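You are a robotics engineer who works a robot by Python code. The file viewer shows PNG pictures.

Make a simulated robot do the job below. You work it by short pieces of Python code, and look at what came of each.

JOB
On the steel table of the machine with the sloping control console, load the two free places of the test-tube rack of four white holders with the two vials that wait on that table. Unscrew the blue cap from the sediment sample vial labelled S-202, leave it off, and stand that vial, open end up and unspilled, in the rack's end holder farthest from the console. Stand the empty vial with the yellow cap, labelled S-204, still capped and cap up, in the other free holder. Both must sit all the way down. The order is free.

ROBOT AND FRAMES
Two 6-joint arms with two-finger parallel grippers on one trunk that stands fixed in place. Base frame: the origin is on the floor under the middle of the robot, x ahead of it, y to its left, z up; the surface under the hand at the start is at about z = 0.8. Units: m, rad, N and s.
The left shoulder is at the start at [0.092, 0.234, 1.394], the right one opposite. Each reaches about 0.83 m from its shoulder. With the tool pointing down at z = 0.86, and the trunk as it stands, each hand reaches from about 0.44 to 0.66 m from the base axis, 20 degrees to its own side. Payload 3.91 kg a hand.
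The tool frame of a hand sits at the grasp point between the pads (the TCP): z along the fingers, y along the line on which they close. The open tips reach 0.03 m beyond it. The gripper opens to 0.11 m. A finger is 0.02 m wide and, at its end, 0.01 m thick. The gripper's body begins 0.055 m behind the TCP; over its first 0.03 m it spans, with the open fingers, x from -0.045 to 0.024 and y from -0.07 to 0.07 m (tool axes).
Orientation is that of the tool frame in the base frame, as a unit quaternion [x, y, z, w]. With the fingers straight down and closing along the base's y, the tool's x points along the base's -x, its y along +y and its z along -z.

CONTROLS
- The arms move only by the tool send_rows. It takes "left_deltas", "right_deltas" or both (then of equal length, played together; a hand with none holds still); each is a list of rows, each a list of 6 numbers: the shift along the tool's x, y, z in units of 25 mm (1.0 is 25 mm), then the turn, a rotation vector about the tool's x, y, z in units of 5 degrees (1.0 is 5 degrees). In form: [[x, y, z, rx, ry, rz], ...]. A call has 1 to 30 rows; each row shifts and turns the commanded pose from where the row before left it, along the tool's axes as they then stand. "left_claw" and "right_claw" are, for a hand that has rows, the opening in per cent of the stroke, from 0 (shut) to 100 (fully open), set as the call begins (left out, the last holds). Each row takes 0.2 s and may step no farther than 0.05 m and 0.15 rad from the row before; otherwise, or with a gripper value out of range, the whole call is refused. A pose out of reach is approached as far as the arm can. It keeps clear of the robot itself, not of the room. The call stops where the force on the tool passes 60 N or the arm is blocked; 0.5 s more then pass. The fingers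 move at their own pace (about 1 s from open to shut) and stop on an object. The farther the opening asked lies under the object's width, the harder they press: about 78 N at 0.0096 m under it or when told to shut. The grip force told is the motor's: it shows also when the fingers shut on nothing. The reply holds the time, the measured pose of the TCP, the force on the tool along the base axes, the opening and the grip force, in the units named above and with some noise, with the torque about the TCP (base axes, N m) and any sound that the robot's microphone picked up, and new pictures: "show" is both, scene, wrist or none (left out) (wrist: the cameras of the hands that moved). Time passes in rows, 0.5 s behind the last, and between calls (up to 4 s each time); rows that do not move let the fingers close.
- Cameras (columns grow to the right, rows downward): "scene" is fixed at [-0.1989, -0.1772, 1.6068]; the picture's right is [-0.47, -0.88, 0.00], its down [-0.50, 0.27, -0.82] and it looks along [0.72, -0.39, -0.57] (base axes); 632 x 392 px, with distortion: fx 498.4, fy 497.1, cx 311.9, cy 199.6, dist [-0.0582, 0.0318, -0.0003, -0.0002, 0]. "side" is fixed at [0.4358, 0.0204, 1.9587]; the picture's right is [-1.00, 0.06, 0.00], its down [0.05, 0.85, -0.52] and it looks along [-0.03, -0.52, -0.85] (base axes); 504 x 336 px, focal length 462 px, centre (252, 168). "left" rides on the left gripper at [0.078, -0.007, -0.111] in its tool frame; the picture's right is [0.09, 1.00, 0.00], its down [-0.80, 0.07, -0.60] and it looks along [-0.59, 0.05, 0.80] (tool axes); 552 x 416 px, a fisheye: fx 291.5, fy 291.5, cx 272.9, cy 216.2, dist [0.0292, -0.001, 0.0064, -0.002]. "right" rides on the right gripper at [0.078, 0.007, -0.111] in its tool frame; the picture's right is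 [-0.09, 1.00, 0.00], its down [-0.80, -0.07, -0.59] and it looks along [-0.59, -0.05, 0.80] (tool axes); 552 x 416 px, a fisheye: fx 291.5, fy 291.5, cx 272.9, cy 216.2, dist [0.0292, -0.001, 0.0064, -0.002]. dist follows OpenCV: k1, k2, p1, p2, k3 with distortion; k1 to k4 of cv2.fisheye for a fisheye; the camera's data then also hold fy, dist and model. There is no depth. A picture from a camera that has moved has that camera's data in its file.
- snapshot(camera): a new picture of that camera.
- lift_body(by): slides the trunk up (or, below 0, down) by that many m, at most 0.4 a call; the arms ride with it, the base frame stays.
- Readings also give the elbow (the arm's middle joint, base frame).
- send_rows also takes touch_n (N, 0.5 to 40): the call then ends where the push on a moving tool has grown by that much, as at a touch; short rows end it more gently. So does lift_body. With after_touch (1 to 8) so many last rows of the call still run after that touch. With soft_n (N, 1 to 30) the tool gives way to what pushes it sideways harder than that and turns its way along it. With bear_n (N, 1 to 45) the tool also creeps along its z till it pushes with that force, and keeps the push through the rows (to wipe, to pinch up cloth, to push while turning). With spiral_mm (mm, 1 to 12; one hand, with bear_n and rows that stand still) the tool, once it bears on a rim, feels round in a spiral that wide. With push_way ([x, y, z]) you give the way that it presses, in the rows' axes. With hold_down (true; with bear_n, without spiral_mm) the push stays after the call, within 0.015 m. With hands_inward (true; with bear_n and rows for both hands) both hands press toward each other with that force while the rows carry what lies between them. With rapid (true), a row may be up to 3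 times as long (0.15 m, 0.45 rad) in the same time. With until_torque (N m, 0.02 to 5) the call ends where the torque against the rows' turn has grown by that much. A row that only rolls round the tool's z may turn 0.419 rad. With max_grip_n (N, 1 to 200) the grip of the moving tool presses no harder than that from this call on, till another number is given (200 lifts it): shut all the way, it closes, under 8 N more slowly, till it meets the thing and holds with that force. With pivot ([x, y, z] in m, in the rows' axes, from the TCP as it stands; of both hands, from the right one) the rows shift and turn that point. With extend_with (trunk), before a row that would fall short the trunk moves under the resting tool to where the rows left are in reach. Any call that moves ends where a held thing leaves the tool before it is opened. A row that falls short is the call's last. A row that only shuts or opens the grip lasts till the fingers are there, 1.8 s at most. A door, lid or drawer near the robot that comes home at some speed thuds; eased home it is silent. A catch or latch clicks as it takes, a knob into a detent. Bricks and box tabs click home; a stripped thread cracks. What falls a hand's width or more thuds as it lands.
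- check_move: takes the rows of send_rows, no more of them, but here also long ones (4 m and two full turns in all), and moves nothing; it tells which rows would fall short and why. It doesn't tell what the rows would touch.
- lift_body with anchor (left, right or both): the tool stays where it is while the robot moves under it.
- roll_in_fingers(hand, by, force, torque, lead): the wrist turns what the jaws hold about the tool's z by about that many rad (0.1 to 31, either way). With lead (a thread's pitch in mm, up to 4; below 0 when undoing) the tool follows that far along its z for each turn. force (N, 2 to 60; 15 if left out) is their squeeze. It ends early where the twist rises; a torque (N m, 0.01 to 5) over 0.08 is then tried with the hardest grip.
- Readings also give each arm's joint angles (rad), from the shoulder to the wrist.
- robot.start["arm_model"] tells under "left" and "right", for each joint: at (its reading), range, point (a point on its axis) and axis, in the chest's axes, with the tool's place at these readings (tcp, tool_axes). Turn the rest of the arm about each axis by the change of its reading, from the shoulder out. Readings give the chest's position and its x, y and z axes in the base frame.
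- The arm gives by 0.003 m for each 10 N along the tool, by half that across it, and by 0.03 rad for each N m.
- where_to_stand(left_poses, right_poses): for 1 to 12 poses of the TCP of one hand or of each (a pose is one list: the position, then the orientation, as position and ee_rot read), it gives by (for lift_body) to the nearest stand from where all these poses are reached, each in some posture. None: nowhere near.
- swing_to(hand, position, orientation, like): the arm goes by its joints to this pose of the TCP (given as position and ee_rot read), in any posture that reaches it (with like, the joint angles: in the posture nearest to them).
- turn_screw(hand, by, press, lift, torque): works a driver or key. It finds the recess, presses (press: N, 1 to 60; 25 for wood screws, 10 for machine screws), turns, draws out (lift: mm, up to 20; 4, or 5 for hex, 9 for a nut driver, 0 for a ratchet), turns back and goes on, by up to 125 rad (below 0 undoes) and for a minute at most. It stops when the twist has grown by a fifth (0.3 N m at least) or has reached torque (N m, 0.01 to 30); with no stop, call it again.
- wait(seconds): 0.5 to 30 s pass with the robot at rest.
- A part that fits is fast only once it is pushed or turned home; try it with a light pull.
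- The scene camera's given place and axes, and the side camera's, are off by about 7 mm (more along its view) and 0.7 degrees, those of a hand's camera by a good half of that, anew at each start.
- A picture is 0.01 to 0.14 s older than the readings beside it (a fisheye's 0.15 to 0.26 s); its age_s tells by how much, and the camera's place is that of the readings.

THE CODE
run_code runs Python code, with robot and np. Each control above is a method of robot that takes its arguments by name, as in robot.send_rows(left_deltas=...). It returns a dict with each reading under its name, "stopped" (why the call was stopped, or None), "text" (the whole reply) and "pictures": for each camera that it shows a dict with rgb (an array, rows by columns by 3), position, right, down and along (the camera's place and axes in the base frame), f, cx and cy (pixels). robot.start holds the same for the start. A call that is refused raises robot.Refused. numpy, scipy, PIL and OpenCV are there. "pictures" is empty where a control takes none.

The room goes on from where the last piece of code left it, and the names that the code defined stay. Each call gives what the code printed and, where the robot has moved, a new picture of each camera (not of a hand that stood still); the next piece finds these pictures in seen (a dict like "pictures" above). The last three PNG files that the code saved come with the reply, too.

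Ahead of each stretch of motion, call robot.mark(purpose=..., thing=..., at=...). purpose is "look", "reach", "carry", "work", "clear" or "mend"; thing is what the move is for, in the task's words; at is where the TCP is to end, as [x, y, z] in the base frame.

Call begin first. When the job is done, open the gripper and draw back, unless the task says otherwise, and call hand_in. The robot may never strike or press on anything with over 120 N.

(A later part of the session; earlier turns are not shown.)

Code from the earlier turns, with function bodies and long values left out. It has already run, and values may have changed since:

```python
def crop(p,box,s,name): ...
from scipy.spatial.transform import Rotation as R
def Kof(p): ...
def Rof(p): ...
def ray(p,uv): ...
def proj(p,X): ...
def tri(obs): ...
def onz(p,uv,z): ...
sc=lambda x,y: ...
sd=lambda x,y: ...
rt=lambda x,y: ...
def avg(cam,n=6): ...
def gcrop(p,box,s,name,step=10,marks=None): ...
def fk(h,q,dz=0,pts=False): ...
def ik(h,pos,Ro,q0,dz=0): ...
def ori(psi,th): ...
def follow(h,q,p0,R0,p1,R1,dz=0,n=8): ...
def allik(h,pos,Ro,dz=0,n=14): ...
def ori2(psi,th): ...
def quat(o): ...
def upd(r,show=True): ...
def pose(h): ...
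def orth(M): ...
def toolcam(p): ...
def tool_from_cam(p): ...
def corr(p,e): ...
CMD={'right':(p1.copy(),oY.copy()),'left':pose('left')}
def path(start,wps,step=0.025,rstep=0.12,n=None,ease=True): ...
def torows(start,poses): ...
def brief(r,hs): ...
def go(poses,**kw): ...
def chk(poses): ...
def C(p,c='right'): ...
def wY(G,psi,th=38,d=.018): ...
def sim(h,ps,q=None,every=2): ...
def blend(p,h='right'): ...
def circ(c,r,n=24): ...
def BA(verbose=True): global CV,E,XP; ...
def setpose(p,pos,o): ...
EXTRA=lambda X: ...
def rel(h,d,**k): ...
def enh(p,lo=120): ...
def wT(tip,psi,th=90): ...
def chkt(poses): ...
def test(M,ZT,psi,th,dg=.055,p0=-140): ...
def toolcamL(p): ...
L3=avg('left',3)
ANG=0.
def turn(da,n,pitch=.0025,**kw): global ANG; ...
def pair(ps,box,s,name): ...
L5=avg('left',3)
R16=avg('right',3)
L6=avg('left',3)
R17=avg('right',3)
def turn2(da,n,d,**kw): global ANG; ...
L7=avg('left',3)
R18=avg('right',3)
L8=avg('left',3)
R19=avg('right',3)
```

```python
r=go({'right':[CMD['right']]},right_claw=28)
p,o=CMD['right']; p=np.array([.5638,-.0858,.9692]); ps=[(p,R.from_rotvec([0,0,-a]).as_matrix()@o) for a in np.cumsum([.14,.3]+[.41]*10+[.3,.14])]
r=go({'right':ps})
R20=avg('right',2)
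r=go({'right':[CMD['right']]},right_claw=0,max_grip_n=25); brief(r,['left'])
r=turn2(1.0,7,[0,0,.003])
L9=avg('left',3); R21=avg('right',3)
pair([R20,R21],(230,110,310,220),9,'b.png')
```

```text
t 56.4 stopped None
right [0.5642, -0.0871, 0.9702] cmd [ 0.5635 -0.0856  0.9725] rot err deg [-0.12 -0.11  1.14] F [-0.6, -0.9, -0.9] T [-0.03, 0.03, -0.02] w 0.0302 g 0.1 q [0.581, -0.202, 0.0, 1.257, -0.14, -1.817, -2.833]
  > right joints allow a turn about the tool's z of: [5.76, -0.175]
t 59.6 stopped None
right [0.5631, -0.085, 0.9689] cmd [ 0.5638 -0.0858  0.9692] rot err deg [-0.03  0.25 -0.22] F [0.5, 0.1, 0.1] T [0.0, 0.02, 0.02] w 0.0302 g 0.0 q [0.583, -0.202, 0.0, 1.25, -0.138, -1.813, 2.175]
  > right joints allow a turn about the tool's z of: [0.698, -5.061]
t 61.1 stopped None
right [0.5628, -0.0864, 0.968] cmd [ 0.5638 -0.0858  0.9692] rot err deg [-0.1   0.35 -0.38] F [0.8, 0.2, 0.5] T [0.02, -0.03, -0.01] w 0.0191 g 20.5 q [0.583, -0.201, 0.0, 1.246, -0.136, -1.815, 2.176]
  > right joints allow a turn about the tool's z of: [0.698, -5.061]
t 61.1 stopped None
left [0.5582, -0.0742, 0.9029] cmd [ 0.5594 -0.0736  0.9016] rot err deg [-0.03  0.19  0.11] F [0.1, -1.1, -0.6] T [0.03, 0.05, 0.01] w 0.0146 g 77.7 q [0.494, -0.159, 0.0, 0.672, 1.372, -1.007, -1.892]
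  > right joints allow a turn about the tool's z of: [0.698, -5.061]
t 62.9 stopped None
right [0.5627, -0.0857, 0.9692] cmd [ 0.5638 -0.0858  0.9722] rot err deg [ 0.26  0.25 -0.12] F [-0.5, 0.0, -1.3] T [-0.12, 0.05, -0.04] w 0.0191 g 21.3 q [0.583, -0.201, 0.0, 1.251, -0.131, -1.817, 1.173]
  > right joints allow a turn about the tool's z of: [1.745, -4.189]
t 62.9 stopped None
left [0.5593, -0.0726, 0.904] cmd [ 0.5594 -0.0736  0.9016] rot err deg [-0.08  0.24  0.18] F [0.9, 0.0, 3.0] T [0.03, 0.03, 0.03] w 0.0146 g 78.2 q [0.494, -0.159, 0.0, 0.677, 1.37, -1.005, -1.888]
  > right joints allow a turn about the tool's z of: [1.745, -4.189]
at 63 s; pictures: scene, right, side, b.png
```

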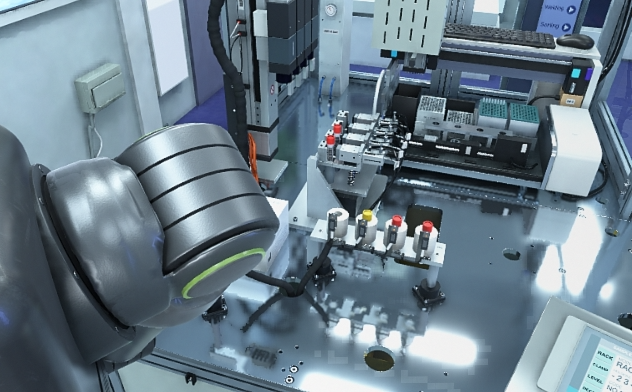

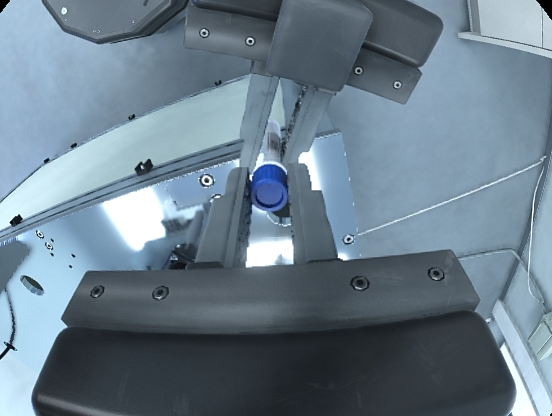

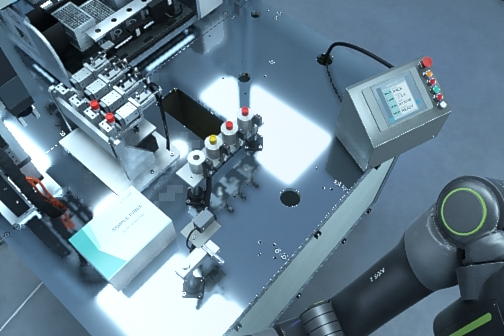

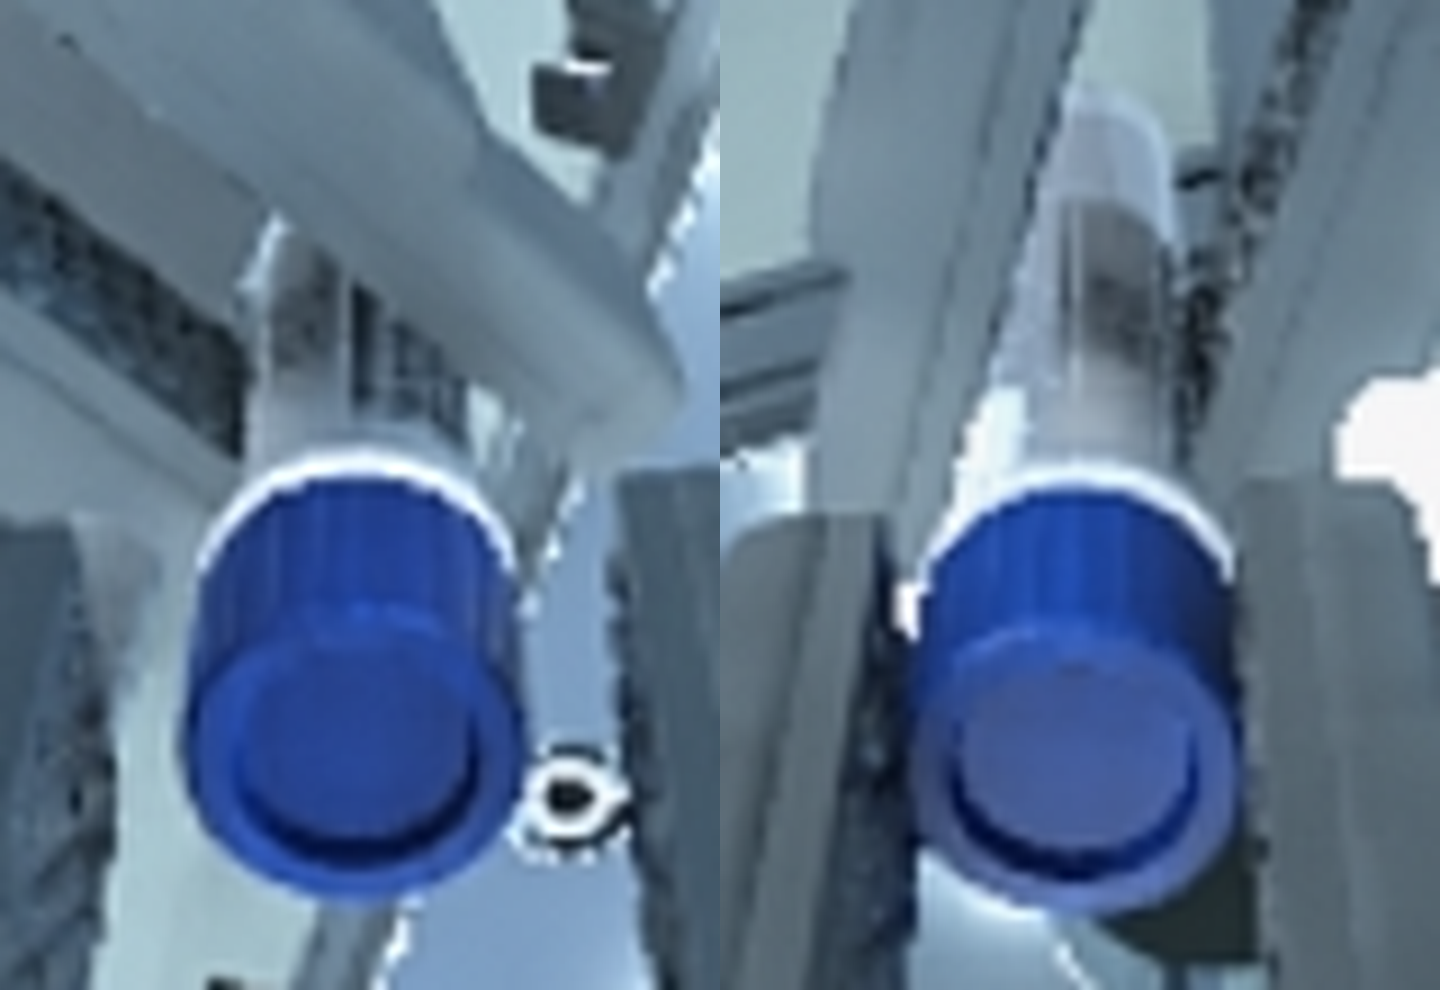

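```python
r=turn2(2.6,18,[0,0,.002])
L10=avg('left',3); R22=avg('right',3)
pair([R21,R22],(230,110,310,220),9,'b.png')
```

```text
t 66.9 stopped None
right [0.5634, -0.0858, 0.9713] cmd [ 0.5638 -0.0858  0.9742] rot err deg [0.16 0.17 0.15] F [0.1, -0.5, 1.5] T [-0.01, 0.01, 0.0] w 0.0191 g 21.2 q [0.585, -0.201, 0.0, 1.26, -0.133, -1.826, -1.435]
  > right joints allow a turn about the tool's z of: [4.363, -1.571]
t 66.9 stopped None
left [0.5588, -0.0716, 0.9033] cmd [ 0.5594 -0.0736  0.9016] rot err deg [-0.03  0.19  0.11] F [0.5, 0.3, -0.5] T [0.02, 0.02, 0.04] w 0.0146 g 78.1 q [0.494, -0.159, 0.0, 0.672, 1.374, -1.007, -1.894]
  > right joints allow a turn about the tool's z of: [4.363, -1.571]
at 67 s; pictures: scene, right, side, b.png
```

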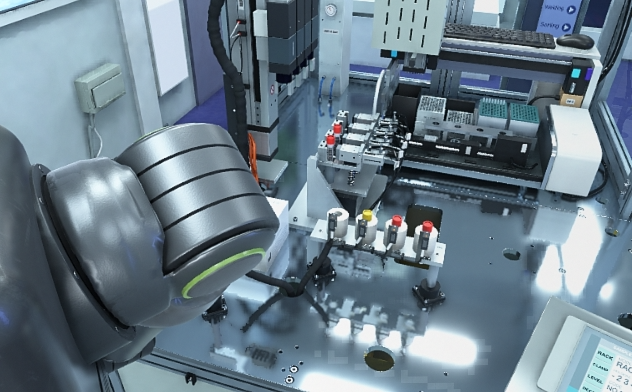

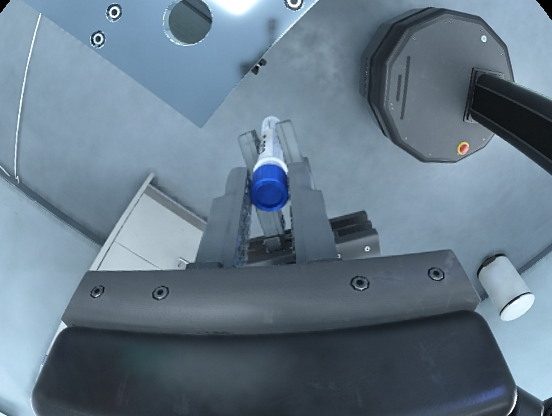

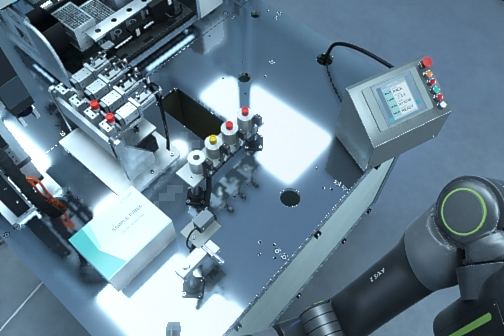

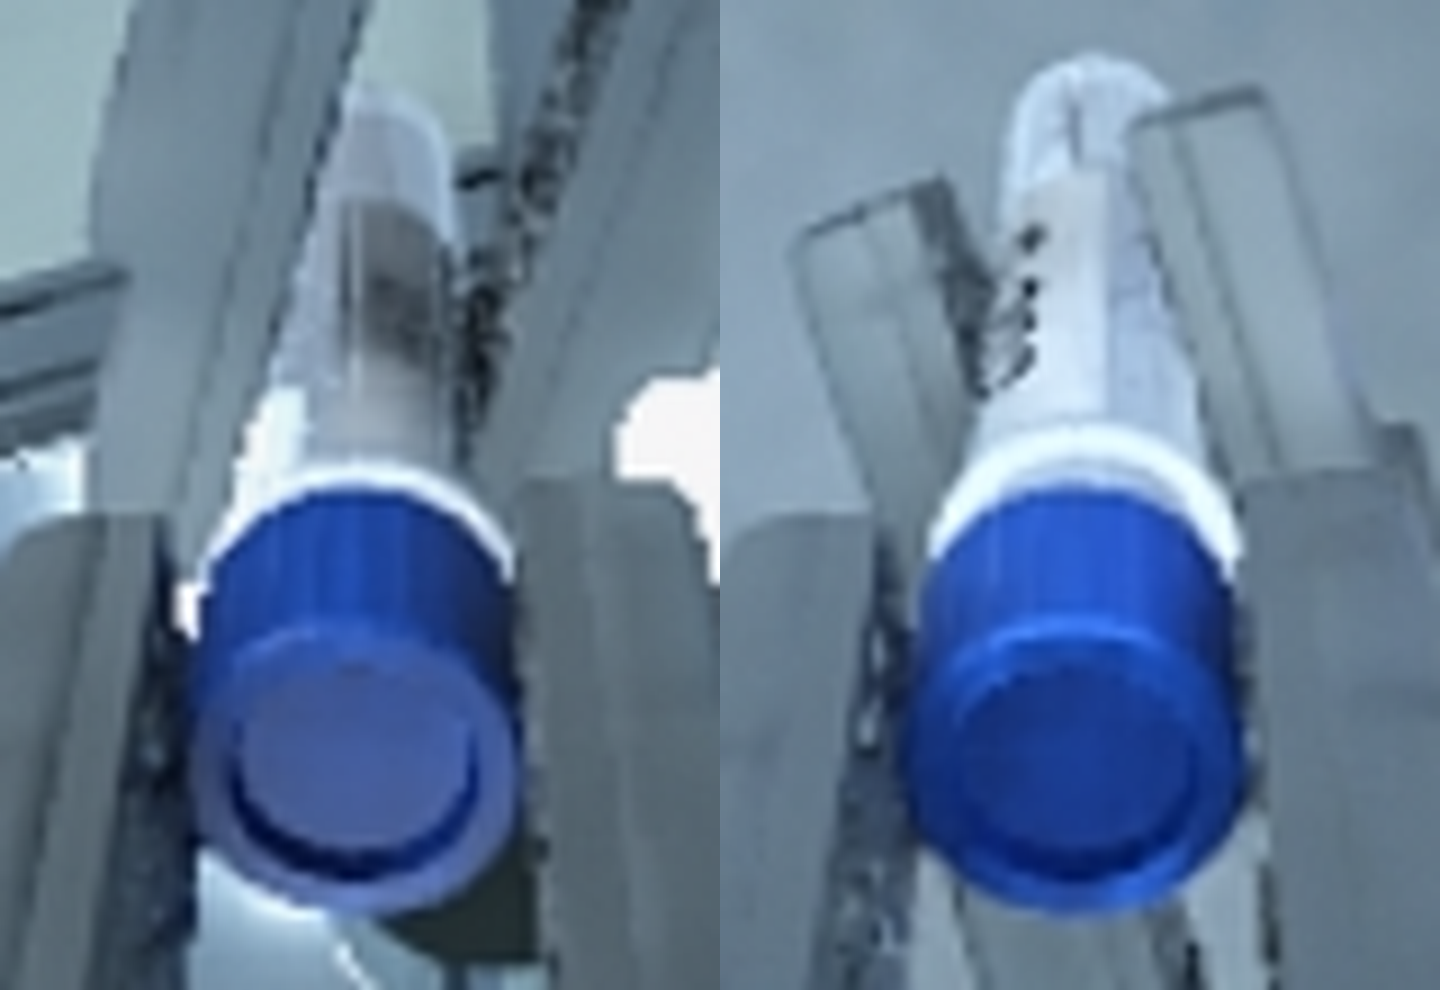

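```python
robot.mark(purpose='carry',thing='blue cap: lift it off the vial',at=(CMD['right'][0]+[0,0,.024]).tolist())
r=go({'right':rel('right',[0,0,.024],n=6)},touch_n=6); brief(r,['left'])
R23=blend(avg('right',6))
for uv in [(188,22),(294,2),(114,12),(97,39),(200,127)]: print(onz(C(R22),uv,.8))
for uv in [(352,19),(389,91),(376,114),(480,80),(235,42),(474,57),(470,100)]: print(onz(C(R19),uv,.8))
for uv in [(124,290),(175,238)]: print('box',onz(CV['sd'],uv,.8))
gcrop(R23,(230,100,310,220),10,'a.png')
gcrop(R19,(200,0,552,270),4,'b.png',20,proj(C(R19),[[x,y,.8] for x in np.arange(.5,.71,.05) for y in np.arange(-.3,-.09,.05)]))
```

```text
t 68.5 stopped None
right [0.5627, -0.087, 0.9977] cmd [ 0.5638 -0.0858  0.9982] rot err deg [0.08 0.08 0.08] F [0.3, 1.3, -1.0] T [0.01, -0.01, 0.03] w 0.0191 g 21.2 q [0.6, -0.204, 0.0, 1.321, -0.134, -1.901, -1.435]
  > right joints allow a turn about the tool's z of: [4.363, -1.571]
t 68.5 stopped None
left [0.5587, -0.0717, 0.9034] cmd [ 0.5594 -0.0736  0.9016] rot err deg [-0.14  0.2  -0.  ] F [0.2, 0.2, 0.4] T [0.02, -0.01, 0.0] w 0.0146 g 78.1 q [0.494, -0.159, 0.0, 0.672, 1.374, -1.007, -1.894]
  > right joints allow a turn about the tool's z of: [4.363, -1.571]
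cam [ 0.5639 -0.0867  0.9991] read [ 0.5627 -0.087   0.9977] cmd [ 0.5638 -0.0858  0.9982]
[ 0.637  -0.1751  0.8   ]
[ 0.5417 -0.1882  0.8   ]
[ 0.7098 -0.1976  0.8   ]
[ 0.7332 -0.175   0.8   ]
[ 0.6362 -0.0697  0.8   ]
[ 0.6397 -0.1754  0.8   ]
[ 0.5663 -0.2051  0.8   ]
[ 0.5436 -0.19    0.8   ]
[ 0.5718 -0.3153  0.8   ]
[ 0.6367 -0.0675  0.8   ]
[ 0.5971 -0.3059  0.8   ]
[ 0.5496 -0.3031  0.8   ]
box [ 0.7326 -0.3442  0.8   ]
box [ 0.6071 -0.4786  0.8   ]
at 69 s; pictures: scene, right, side, a.png, b.png
```

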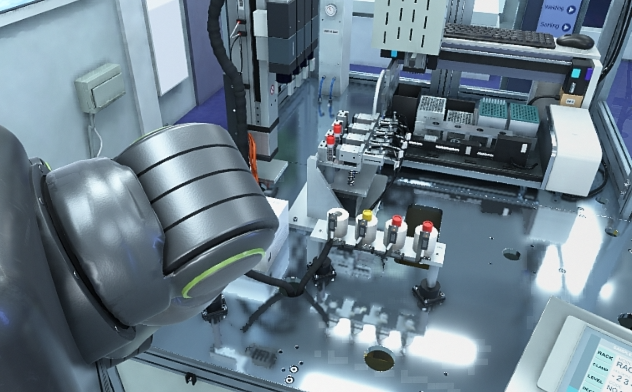

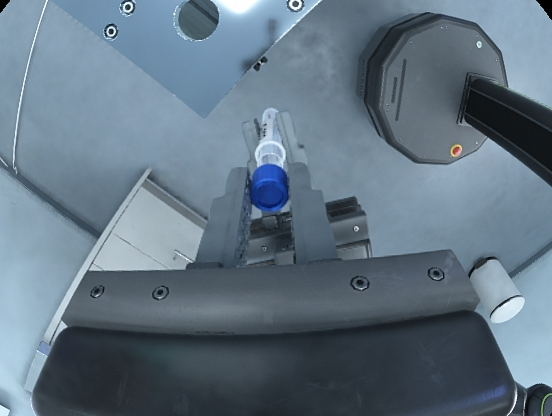

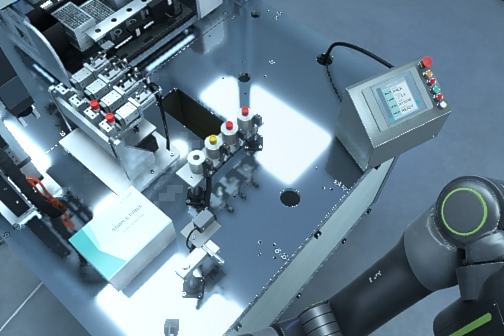

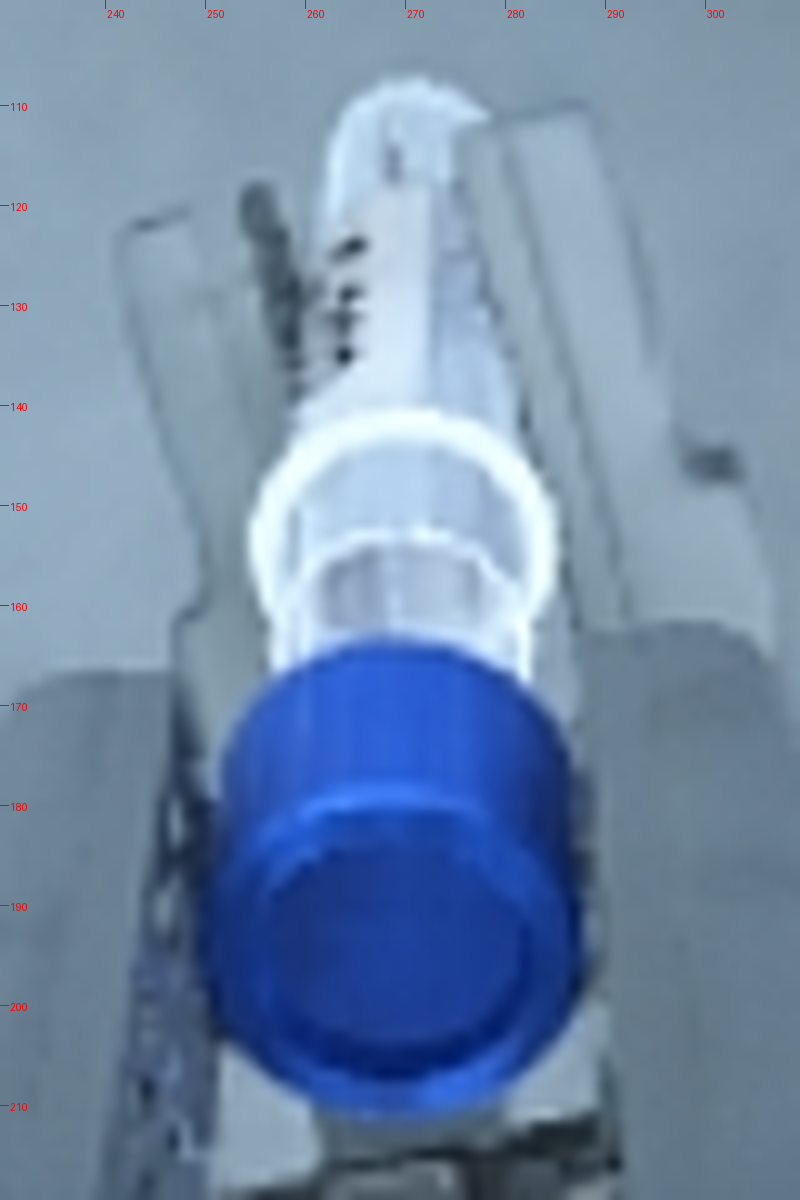

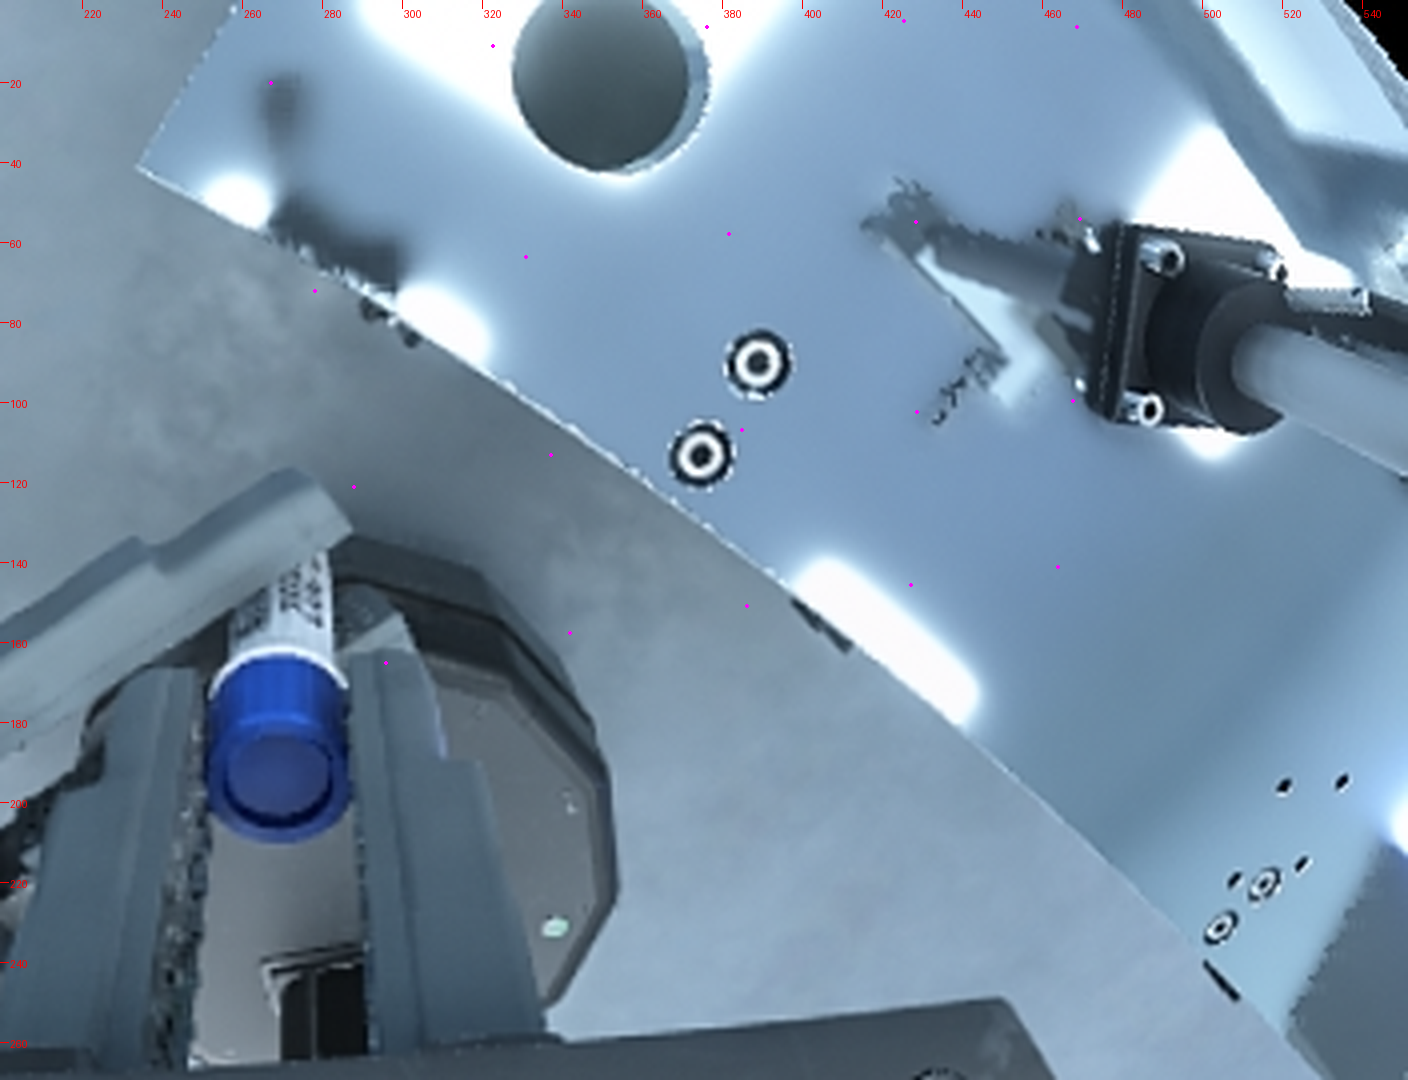

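```python
CP=np.array([.603,-.228]); U1=CMD['right']
print(np.degrees(np.arctan2(-U1[1][1,0],-U1[1][0,0])))
ps=path(CMD['right'],[wT([.577,-.135,.958],107),wT([.596,-.2,.90],125),wT([*CP,.845],135),wT([*CP,.815],135)],step=.02)
t=chkt({'right':ps+[wT([*CP,.80],135)]}); print(t); sim('right',ps)
if t.startswith('every'):
    robot.mark(purpose='carry',thing='blue cap to the table',at=[*CP,.834])
    r=go({'right':ps})
    if not r['stopped']:
        Cd=CMD['right']; r=go({'right':rel('right',[0,0,-.018],n=9,ease=False)},touch_n=3)
    R24=blend(avg('right',3)); L11=avg('left',3)
    gcrop(R24,(200,110,340,250),7,'a.png'); gcrop(L11,(180,0,380,200),5,'b.png')
```

```text
94.05861159389916
every row is in reach
0 [ 0.566 -0.094  0.998] [ 0.61 -0.19  0.    1.32 -0.12 -1.9  -1.47] 0.0
2 [ 0.572 -0.117  0.994] [ 0.61 -0.13  0.    1.31 -0.07 -1.89 -1.59] 0.0
4 [ 0.58  -0.144  0.984] [ 0.61 -0.07  0.    1.28 -0.02 -1.86 -1.73] 0.0
6 [ 0.588 -0.172  0.963] [ 0.61 -0.01  0.    1.21  0.04 -1.79 -1.88] 0.0
8 [ 0.595 -0.197  0.935] [ 0.61  0.04  0.    1.1   0.08 -1.69 -2.03] 0.0
10 [ 0.6   -0.217  0.905] [ 0.62  0.08  0.    0.97  0.11 -1.57 -2.16] 0.0
12 [ 0.603 -0.228  0.876] [ 0.64  0.09  0.    0.83  0.12 -1.45 -2.27] 0.0
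14 [ 0.603 -0.228  0.853] [ 0.67  0.09  0.    0.7   0.13 -1.35 -2.28] 0.0
15 [ 0.603 -0.228  0.845] [ 0.68  0.09  0.    0.65  0.13 -1.31 -2.29] 0.0
t 72.7 stopped None
right [0.6013, -0.229, 0.8445] cmd [ 0.603 -0.228  0.845] rot err deg [ 0.04  0.11 -0.03] F [0.1, -0.7, 0.0] T [0.04, 0.02, 0.0] w 0.0191 g 20.3 q [0.681, 0.093, 0.0, 0.641, 0.133, -1.304, -2.293]
  > right joints allow a turn about the tool's z of: [5.236, -0.698]
t 74.8 stopped stopped in row 8 (right hand): the force on the tool changed by as much as was asked; the commanded pose now lies on the row's line, as far along as the tool got
right [0.6024, -0.2284, 0.8309] cmd [ 0.6024 -0.2284  0.8309] rot err deg [0. 0. 0.] F [0.4, -0.3, 0.9] T [0.01, -0.02, 0.02] w 0.0191 g 20.5 q [0.712, 0.091, 0.0, 0.538, 0.138, -1.232, -2.299]
  > right joints allow a turn about the tool's z of: [5.236, -0.698]
  > stopped in row 8 (right hand): the force on the tool changed by as much as was asked; the commanded pose now lies on the row's line, as far along as the tool got
cam [ 0.6039 -0.228   0.8327] read [ 0.6024 -0.2284  0.8309] cmd [ 0.6024 -0.2284  0.8309]
at 75 s; pictures: scene, right, side, a.png, b.png
```

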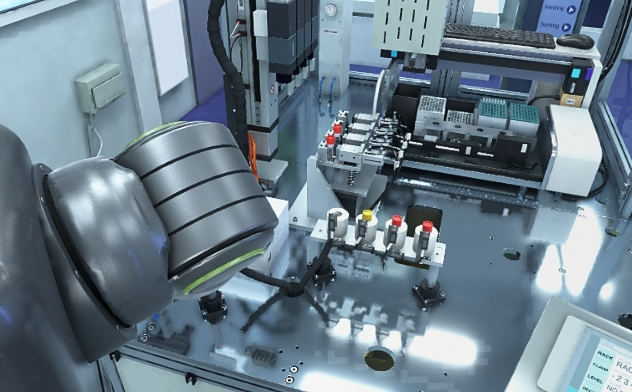

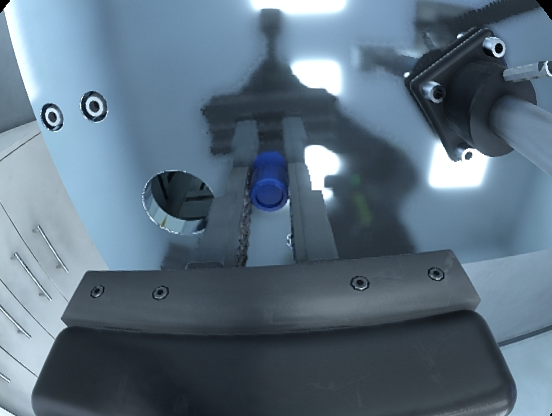

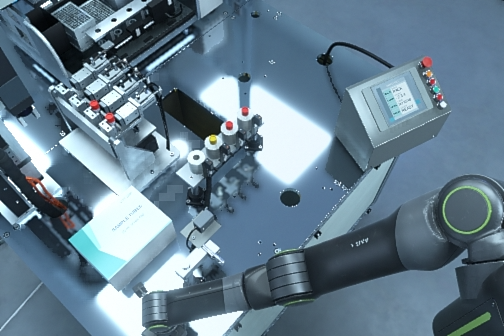

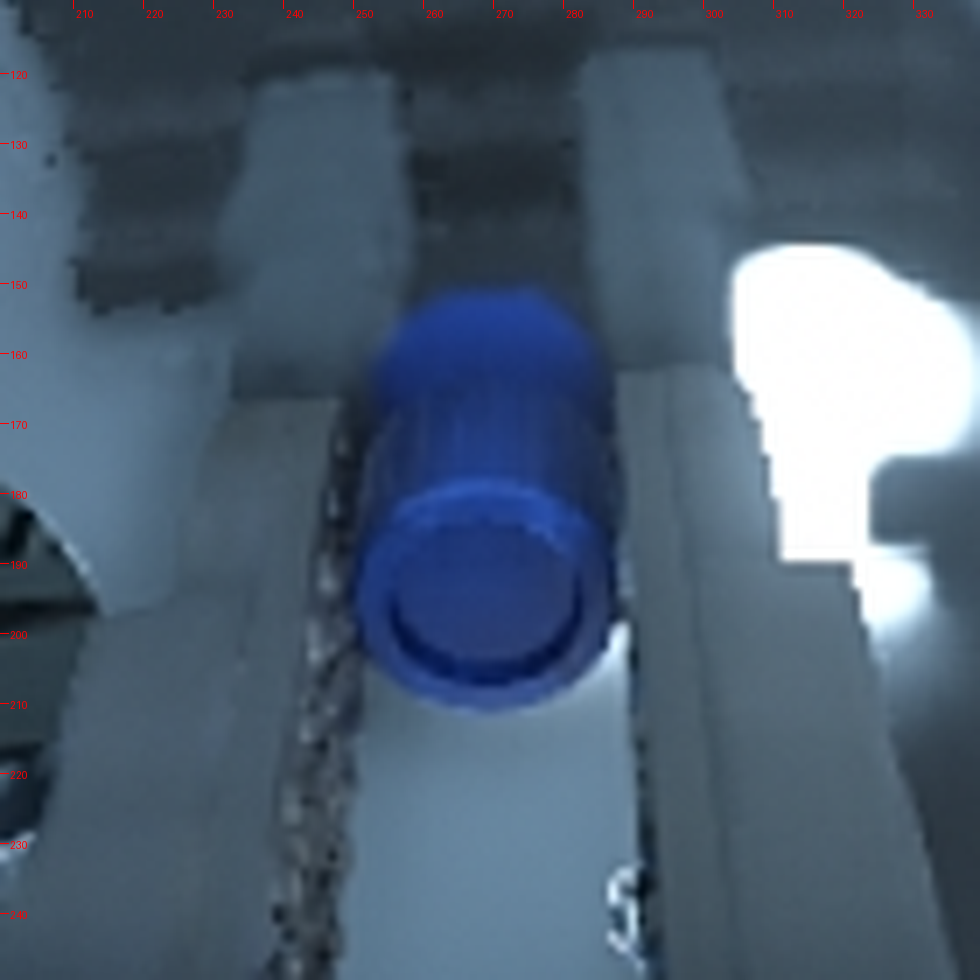

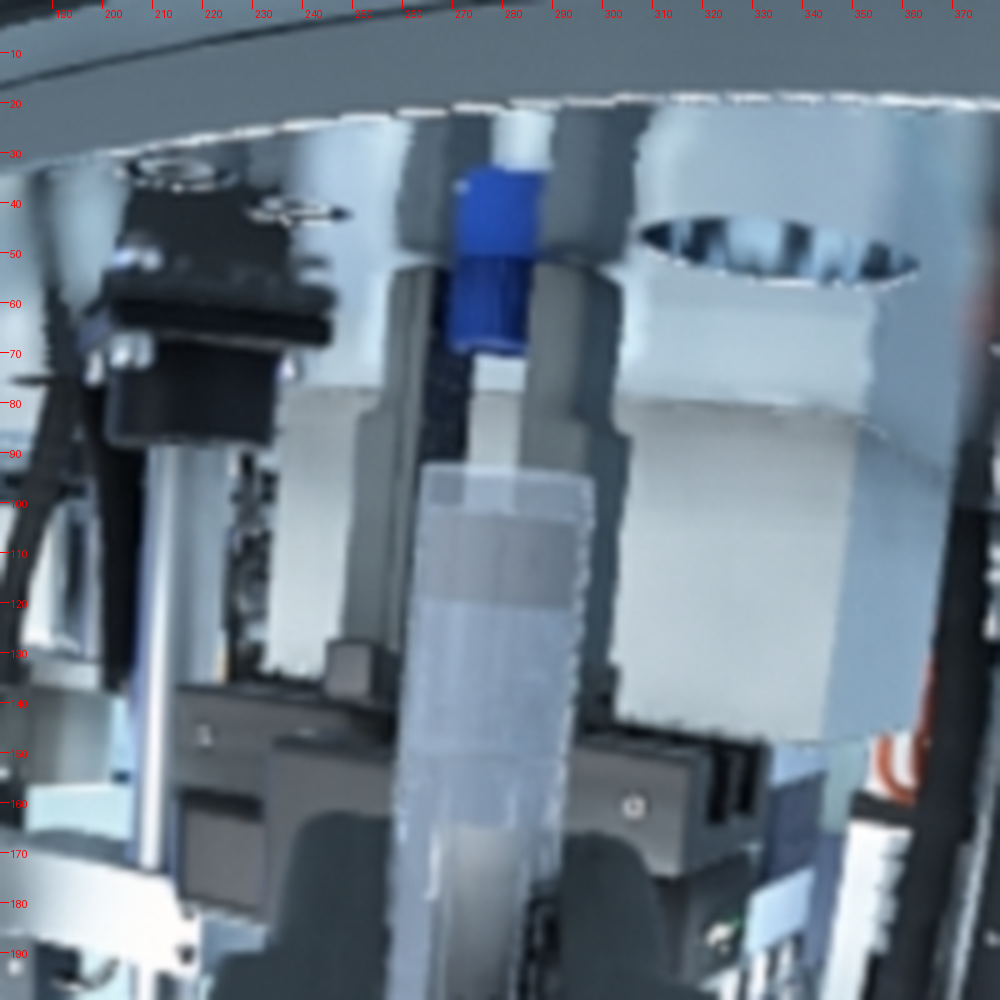

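```python
CMD['right']=(np.r_[CP,.8315],Cd[1])
robot.mark(purpose='clear',thing='blue cap',at=[*CP,.875])
r=go({'right':[CMD['right']]},right_claw=31)
N=np.array([.5638,-.0858])
robot.mark(purpose='reach',thing='neck of the open sediment vial S-202',at=[*N,.9675])
ps=path(CMD['right'],[wT([*CP,.845],135),wT([.597,-.205,.915],127),wT([.578,-.14,.965],113),wT([.566,-.093,.972],105),wT([*N,.96],105)],step=.02)
r=go({'right':ps})
R25=blend(avg('right',6)); L12=avg('left',2)
gcrop(R25,(220,100,320,220),10,'a.png',10,proj(C(R25),np.r_[circ([*R25['tcp'][:2],.935],.01),circ([*R25['tcp'][:2],.949],.008),circ([*R25['tcp'][:2],.851],.008)]))
gcrop(L12,(180,0,380,280),4,'b.png')
```

```text
t 76.2 stopped None
right [0.6025, -0.2287, 0.8318] cmd [ 0.603  -0.228   0.8315] rot err deg [ 0.09  0.21 -0.03] F [1.3, -0.7, -0.3] T [0.01, -0.01, 0.02] w 0.0342 g 0.1 q [0.71, 0.089, 0.0, 0.543, 0.138, -1.236, -2.299]
  > right joints allow a turn about the tool's z of: [5.236, -0.698]
t 80.8 stopped None
right [0.5615, -0.0852, 0.9904] cmd [ 0.5638 -0.0858  0.99  ] rot err deg [-0.   -0.    0.11] F [-0.3, -0.3, 0.1] T [-0.01, -0.03, 0.01] w 0.0342 g 0.0 q [0.595, -0.208, 0.0, 1.307, -0.141, -1.881, -1.625]
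  > right joints allow a turn about the tool's z of: [4.538, -1.396]
cam [ 0.5624 -0.0846  0.9924] read [ 0.5615 -0.0852  0.9904] cmd [ 0.5638 -0.0858  0.99  ]
at 81 s; pictures: scene, right, side, a.png, b.png
```

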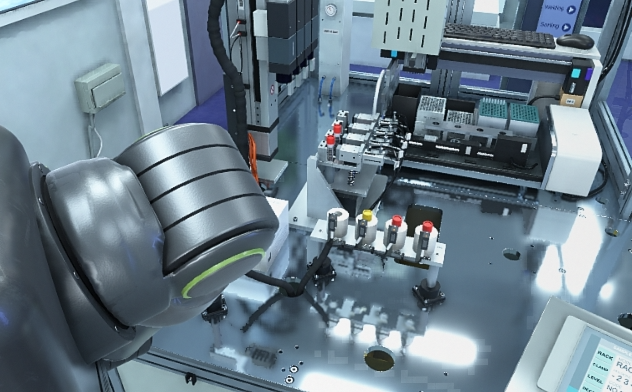

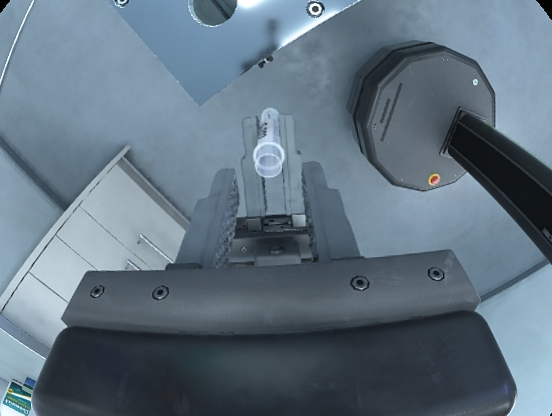

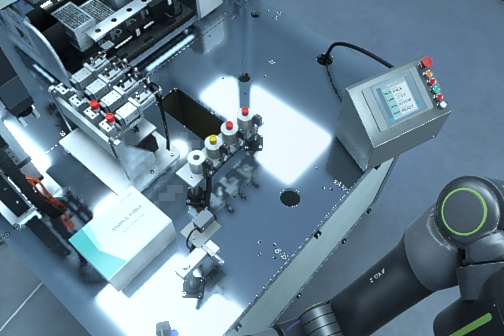

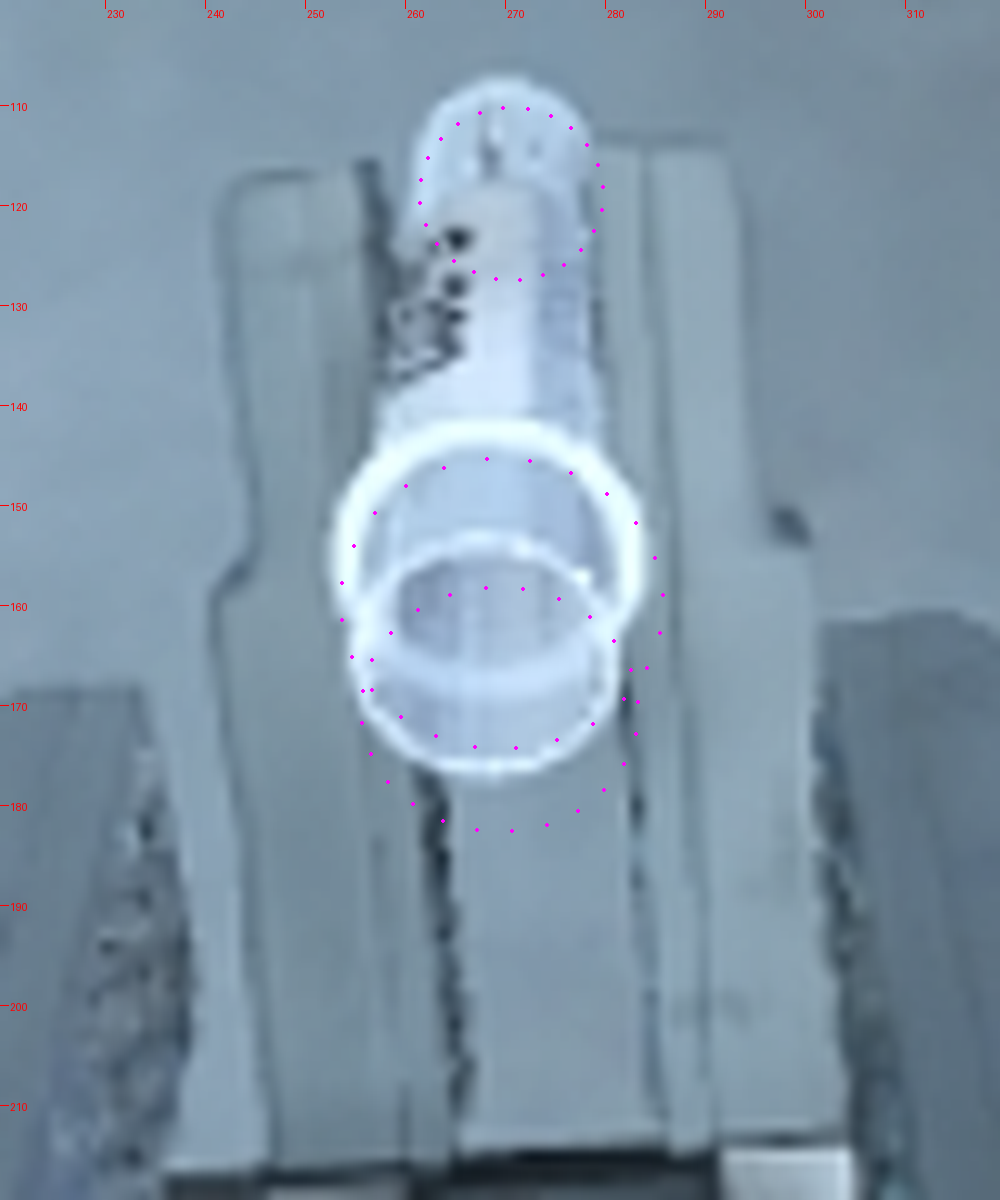

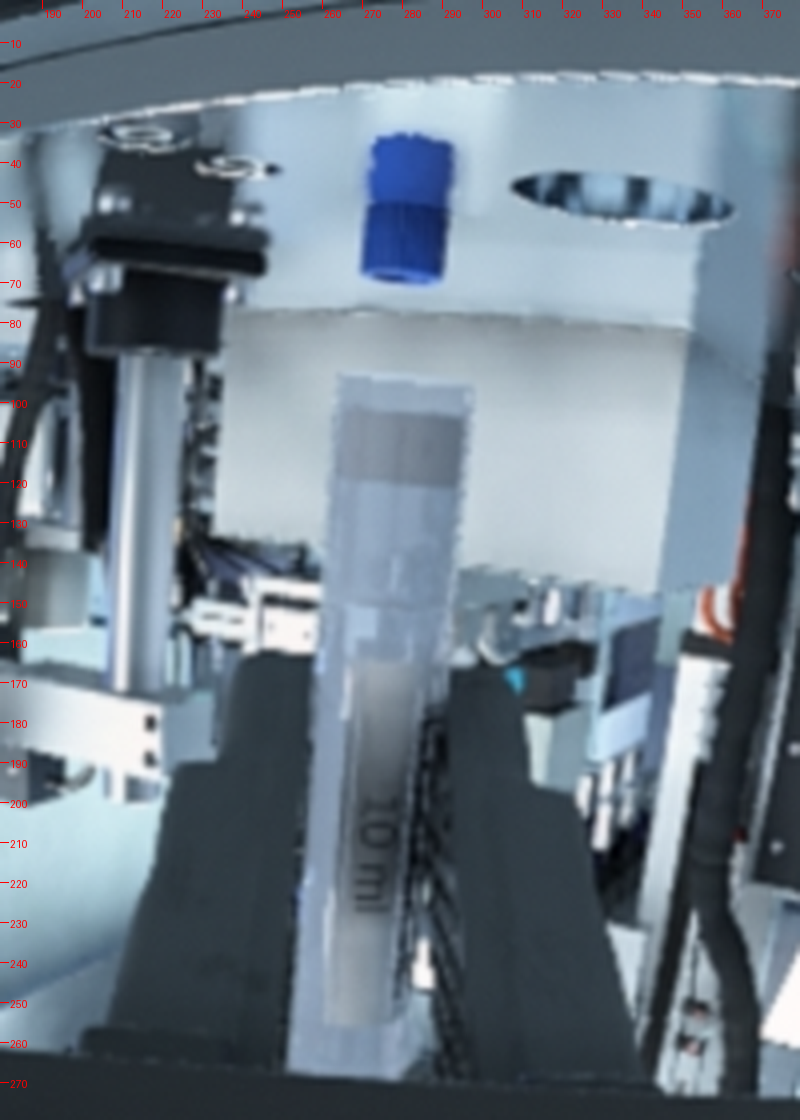

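```python
o=CMD['right'][1]; brief(r,['left'])
tgt=CMD['right'][0]+o@[.0025,-.0008,0]; tgt[2]=.967; print(tgt)
r=go({'right':path(CMD['right'],[(tgt+[0,0,.012],o),(tgt,o)],n=5)}); brief(r,['left'])
R26=blend(avg('right',6)); L13=avg('left',4)
gcrop(R26,(220,100,320,220),10,'a.png',10,proj(C(R26),np.r_[circ([*R26['tcp'][:2],.935],.01),circ([*R26['tcp'][:2],.9475],.008),circ([*R26['tcp'][:2],.851],.008)]))
pair([L3,L13],(225,235,305,280),9,'b.png')
```

```text
t 80.8 stopped None
left [0.5592, -0.073, 0.9032] cmd [ 0.5594 -0.0736  0.9016] rot err deg [-0.14  0.2  -0.  ] F [0.3, -0.5, -0.4] T [0.01, 0.0, 0.01] w 0.0146 g 77.9 q [0.494, -0.159, 0.0, 0.672, 1.374, -1.007, -1.894]
  > right joints allow a turn about the tool's z of: [4.538, -1.396]
[ 0.5652 -0.088   0.967 ]
t 82.2 stopped None
right [0.5642, -0.089, 0.9669] cmd [ 0.5652 -0.088   0.967 ] rot err deg [-0.   -0.    0.11] F [0.2, -0.2, -0.6] T [-0.04, -0.04, 0.02] w 0.0342 g 0.1 q [0.585, -0.194, 0.0, 1.246, -0.129, -1.81, -1.625]
  > right joints allow a turn about the tool's z of: [4.538, -1.396]
t 82.2 stopped None
left [0.5592, -0.0731, 0.9032] cmd [ 0.5594 -0.0736  0.9016] rot err deg [-0.14  0.2  -0.  ] F [-0.1, -0.1, -0.5] T [0.0, 0.0, -0.05] w 0.0146 g 77.9 q [0.494, -0.159, 0.0, 0.672, 1.374, -1.007, -1.894]
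  > right joints allow a turn about the tool's z of: [4.538, -1.396]
cam [ 0.5656 -0.09    0.968 ] read [ 0.5642 -0.089   0.9669] cmd [ 0.5652 -0.088   0.967 ]
at 82 s; pictures: scene, right, side, a.png, b.png
```

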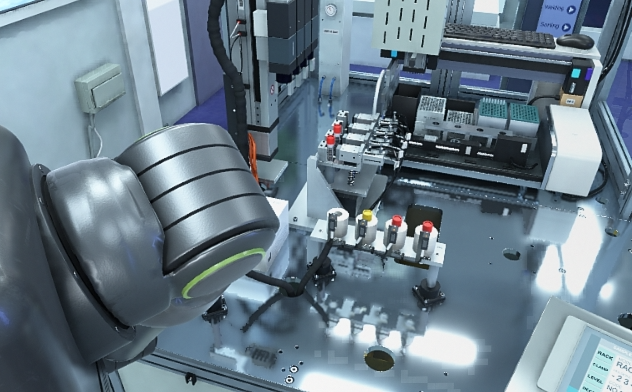

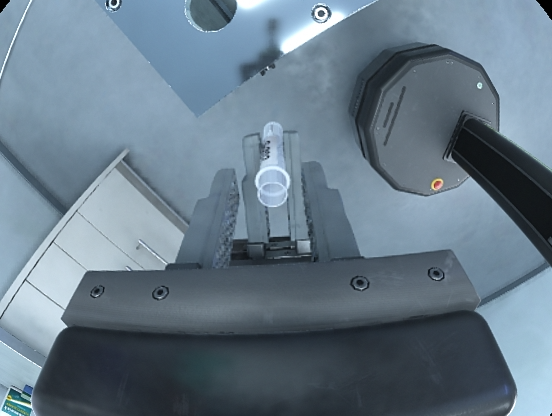

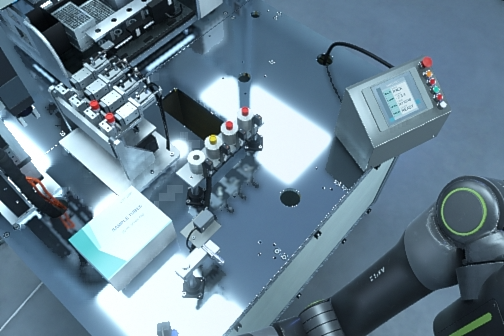

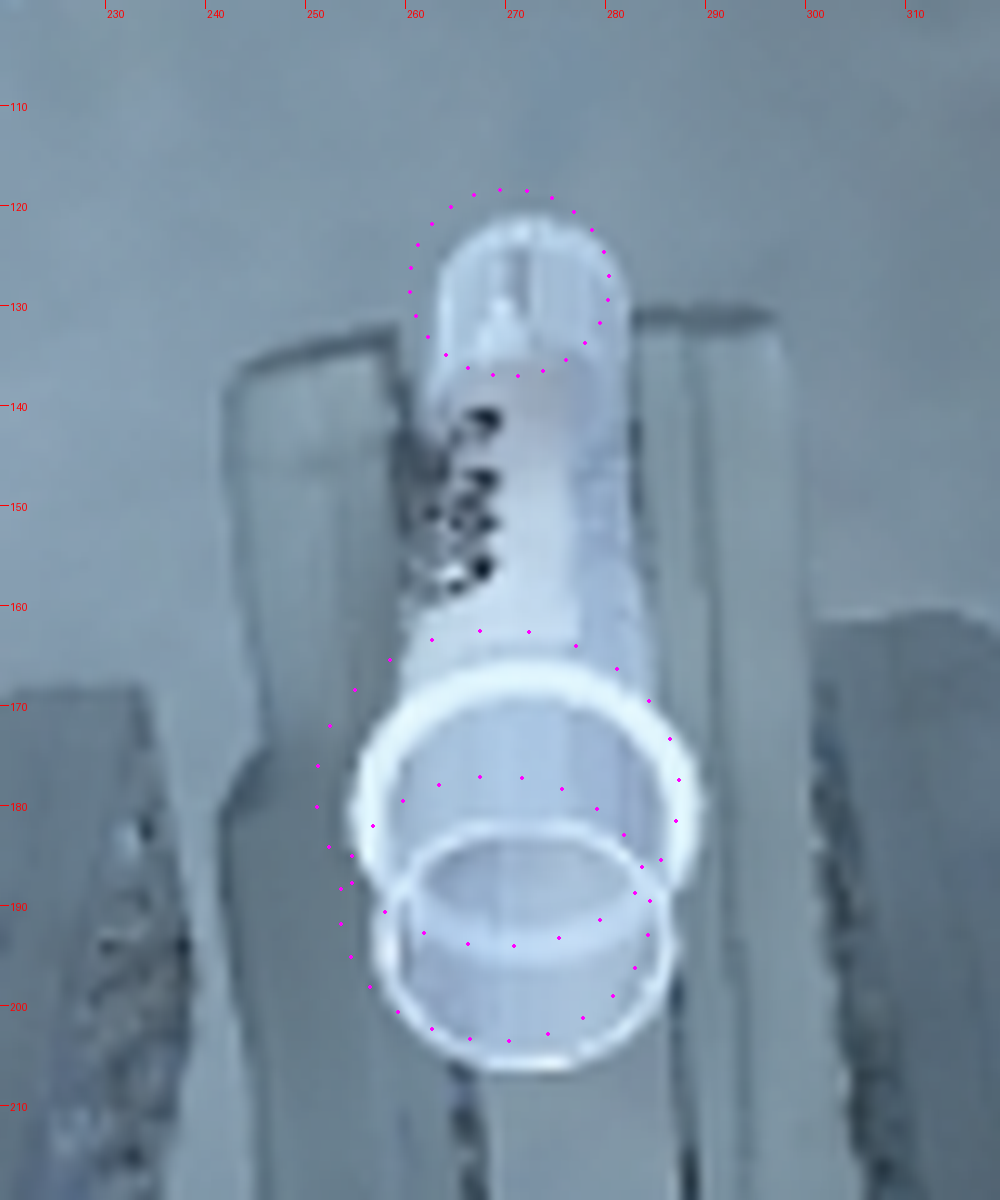

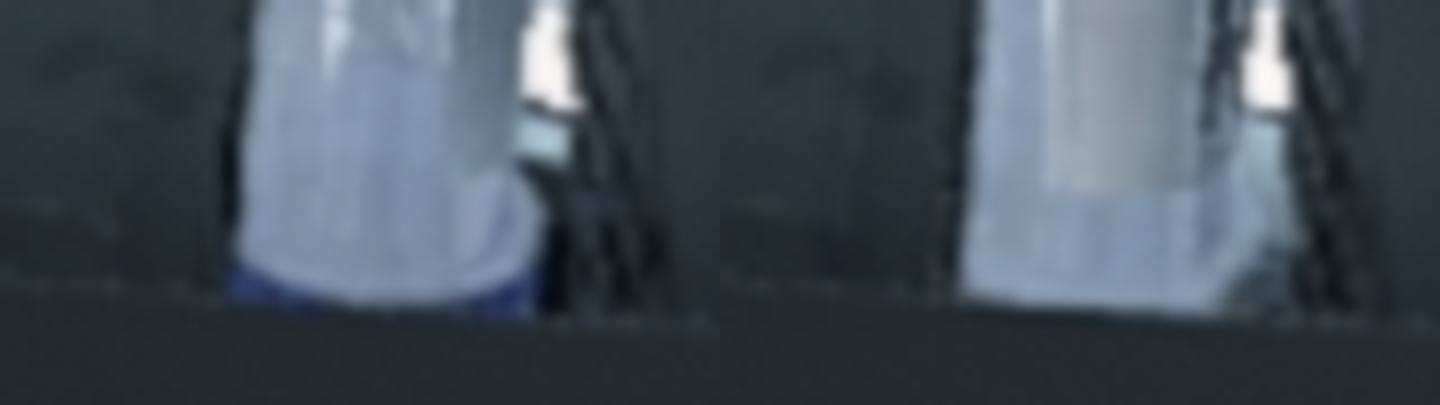

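```python
p=CMD['right'][0]+o@[0,.0008,0]+[0,0,.0002]
r=go({'right':[(p,o)]*8},right_claw=0,max_grip_n=22); brief(r,['left'])
R27=blend(avg('right',4))
gcrop(R27,(220,100,320,220),10,'a.png',10,proj(C(R27),np.r_[circ([*R27['tcp'][:2],.935],.01),circ([*R27['tcp'][:2],.9475],.008),circ([*R27['tcp'][:2],.851],.008)]))
```

```text
t 85.5 stopped None
right [0.5634, -0.089, 0.9685] cmd [ 0.5644 -0.0882  0.9672] rot err deg [-0.18  0.14 -0.05] F [-0.3, 0.8, 0.0] T [0.02, 0.1, -0.02] w 0.0153 g 13.8 q [0.581, -0.195, 0.0, 1.251, -0.136, -1.815, -1.625]
  > right joints allow a turn about the tool's z of: [4.538, -1.396]
t 85.5 stopped None
left [0.5593, -0.0732, 0.9033] cmd [ 0.5594 -0.0736  0.9016] rot err deg [-0.14  0.2  -0.  ] F [0.2, 0.3, -0.6] T [-0.01, -0.03, -0.01] w 0.0146 g 77.9 q [0.494, -0.159, 0.0, 0.672, 1.374, -1.007, -1.895]
  > right joints allow a turn about the tool's z of: [4.538, -1.396]
cam [ 0.5645 -0.0895  0.9699] read [ 0.5634 -0.089   0.9685] cmd [ 0.5644 -0.0882  0.9672]
at 86 s; pictures: scene, right, side, a.png
```

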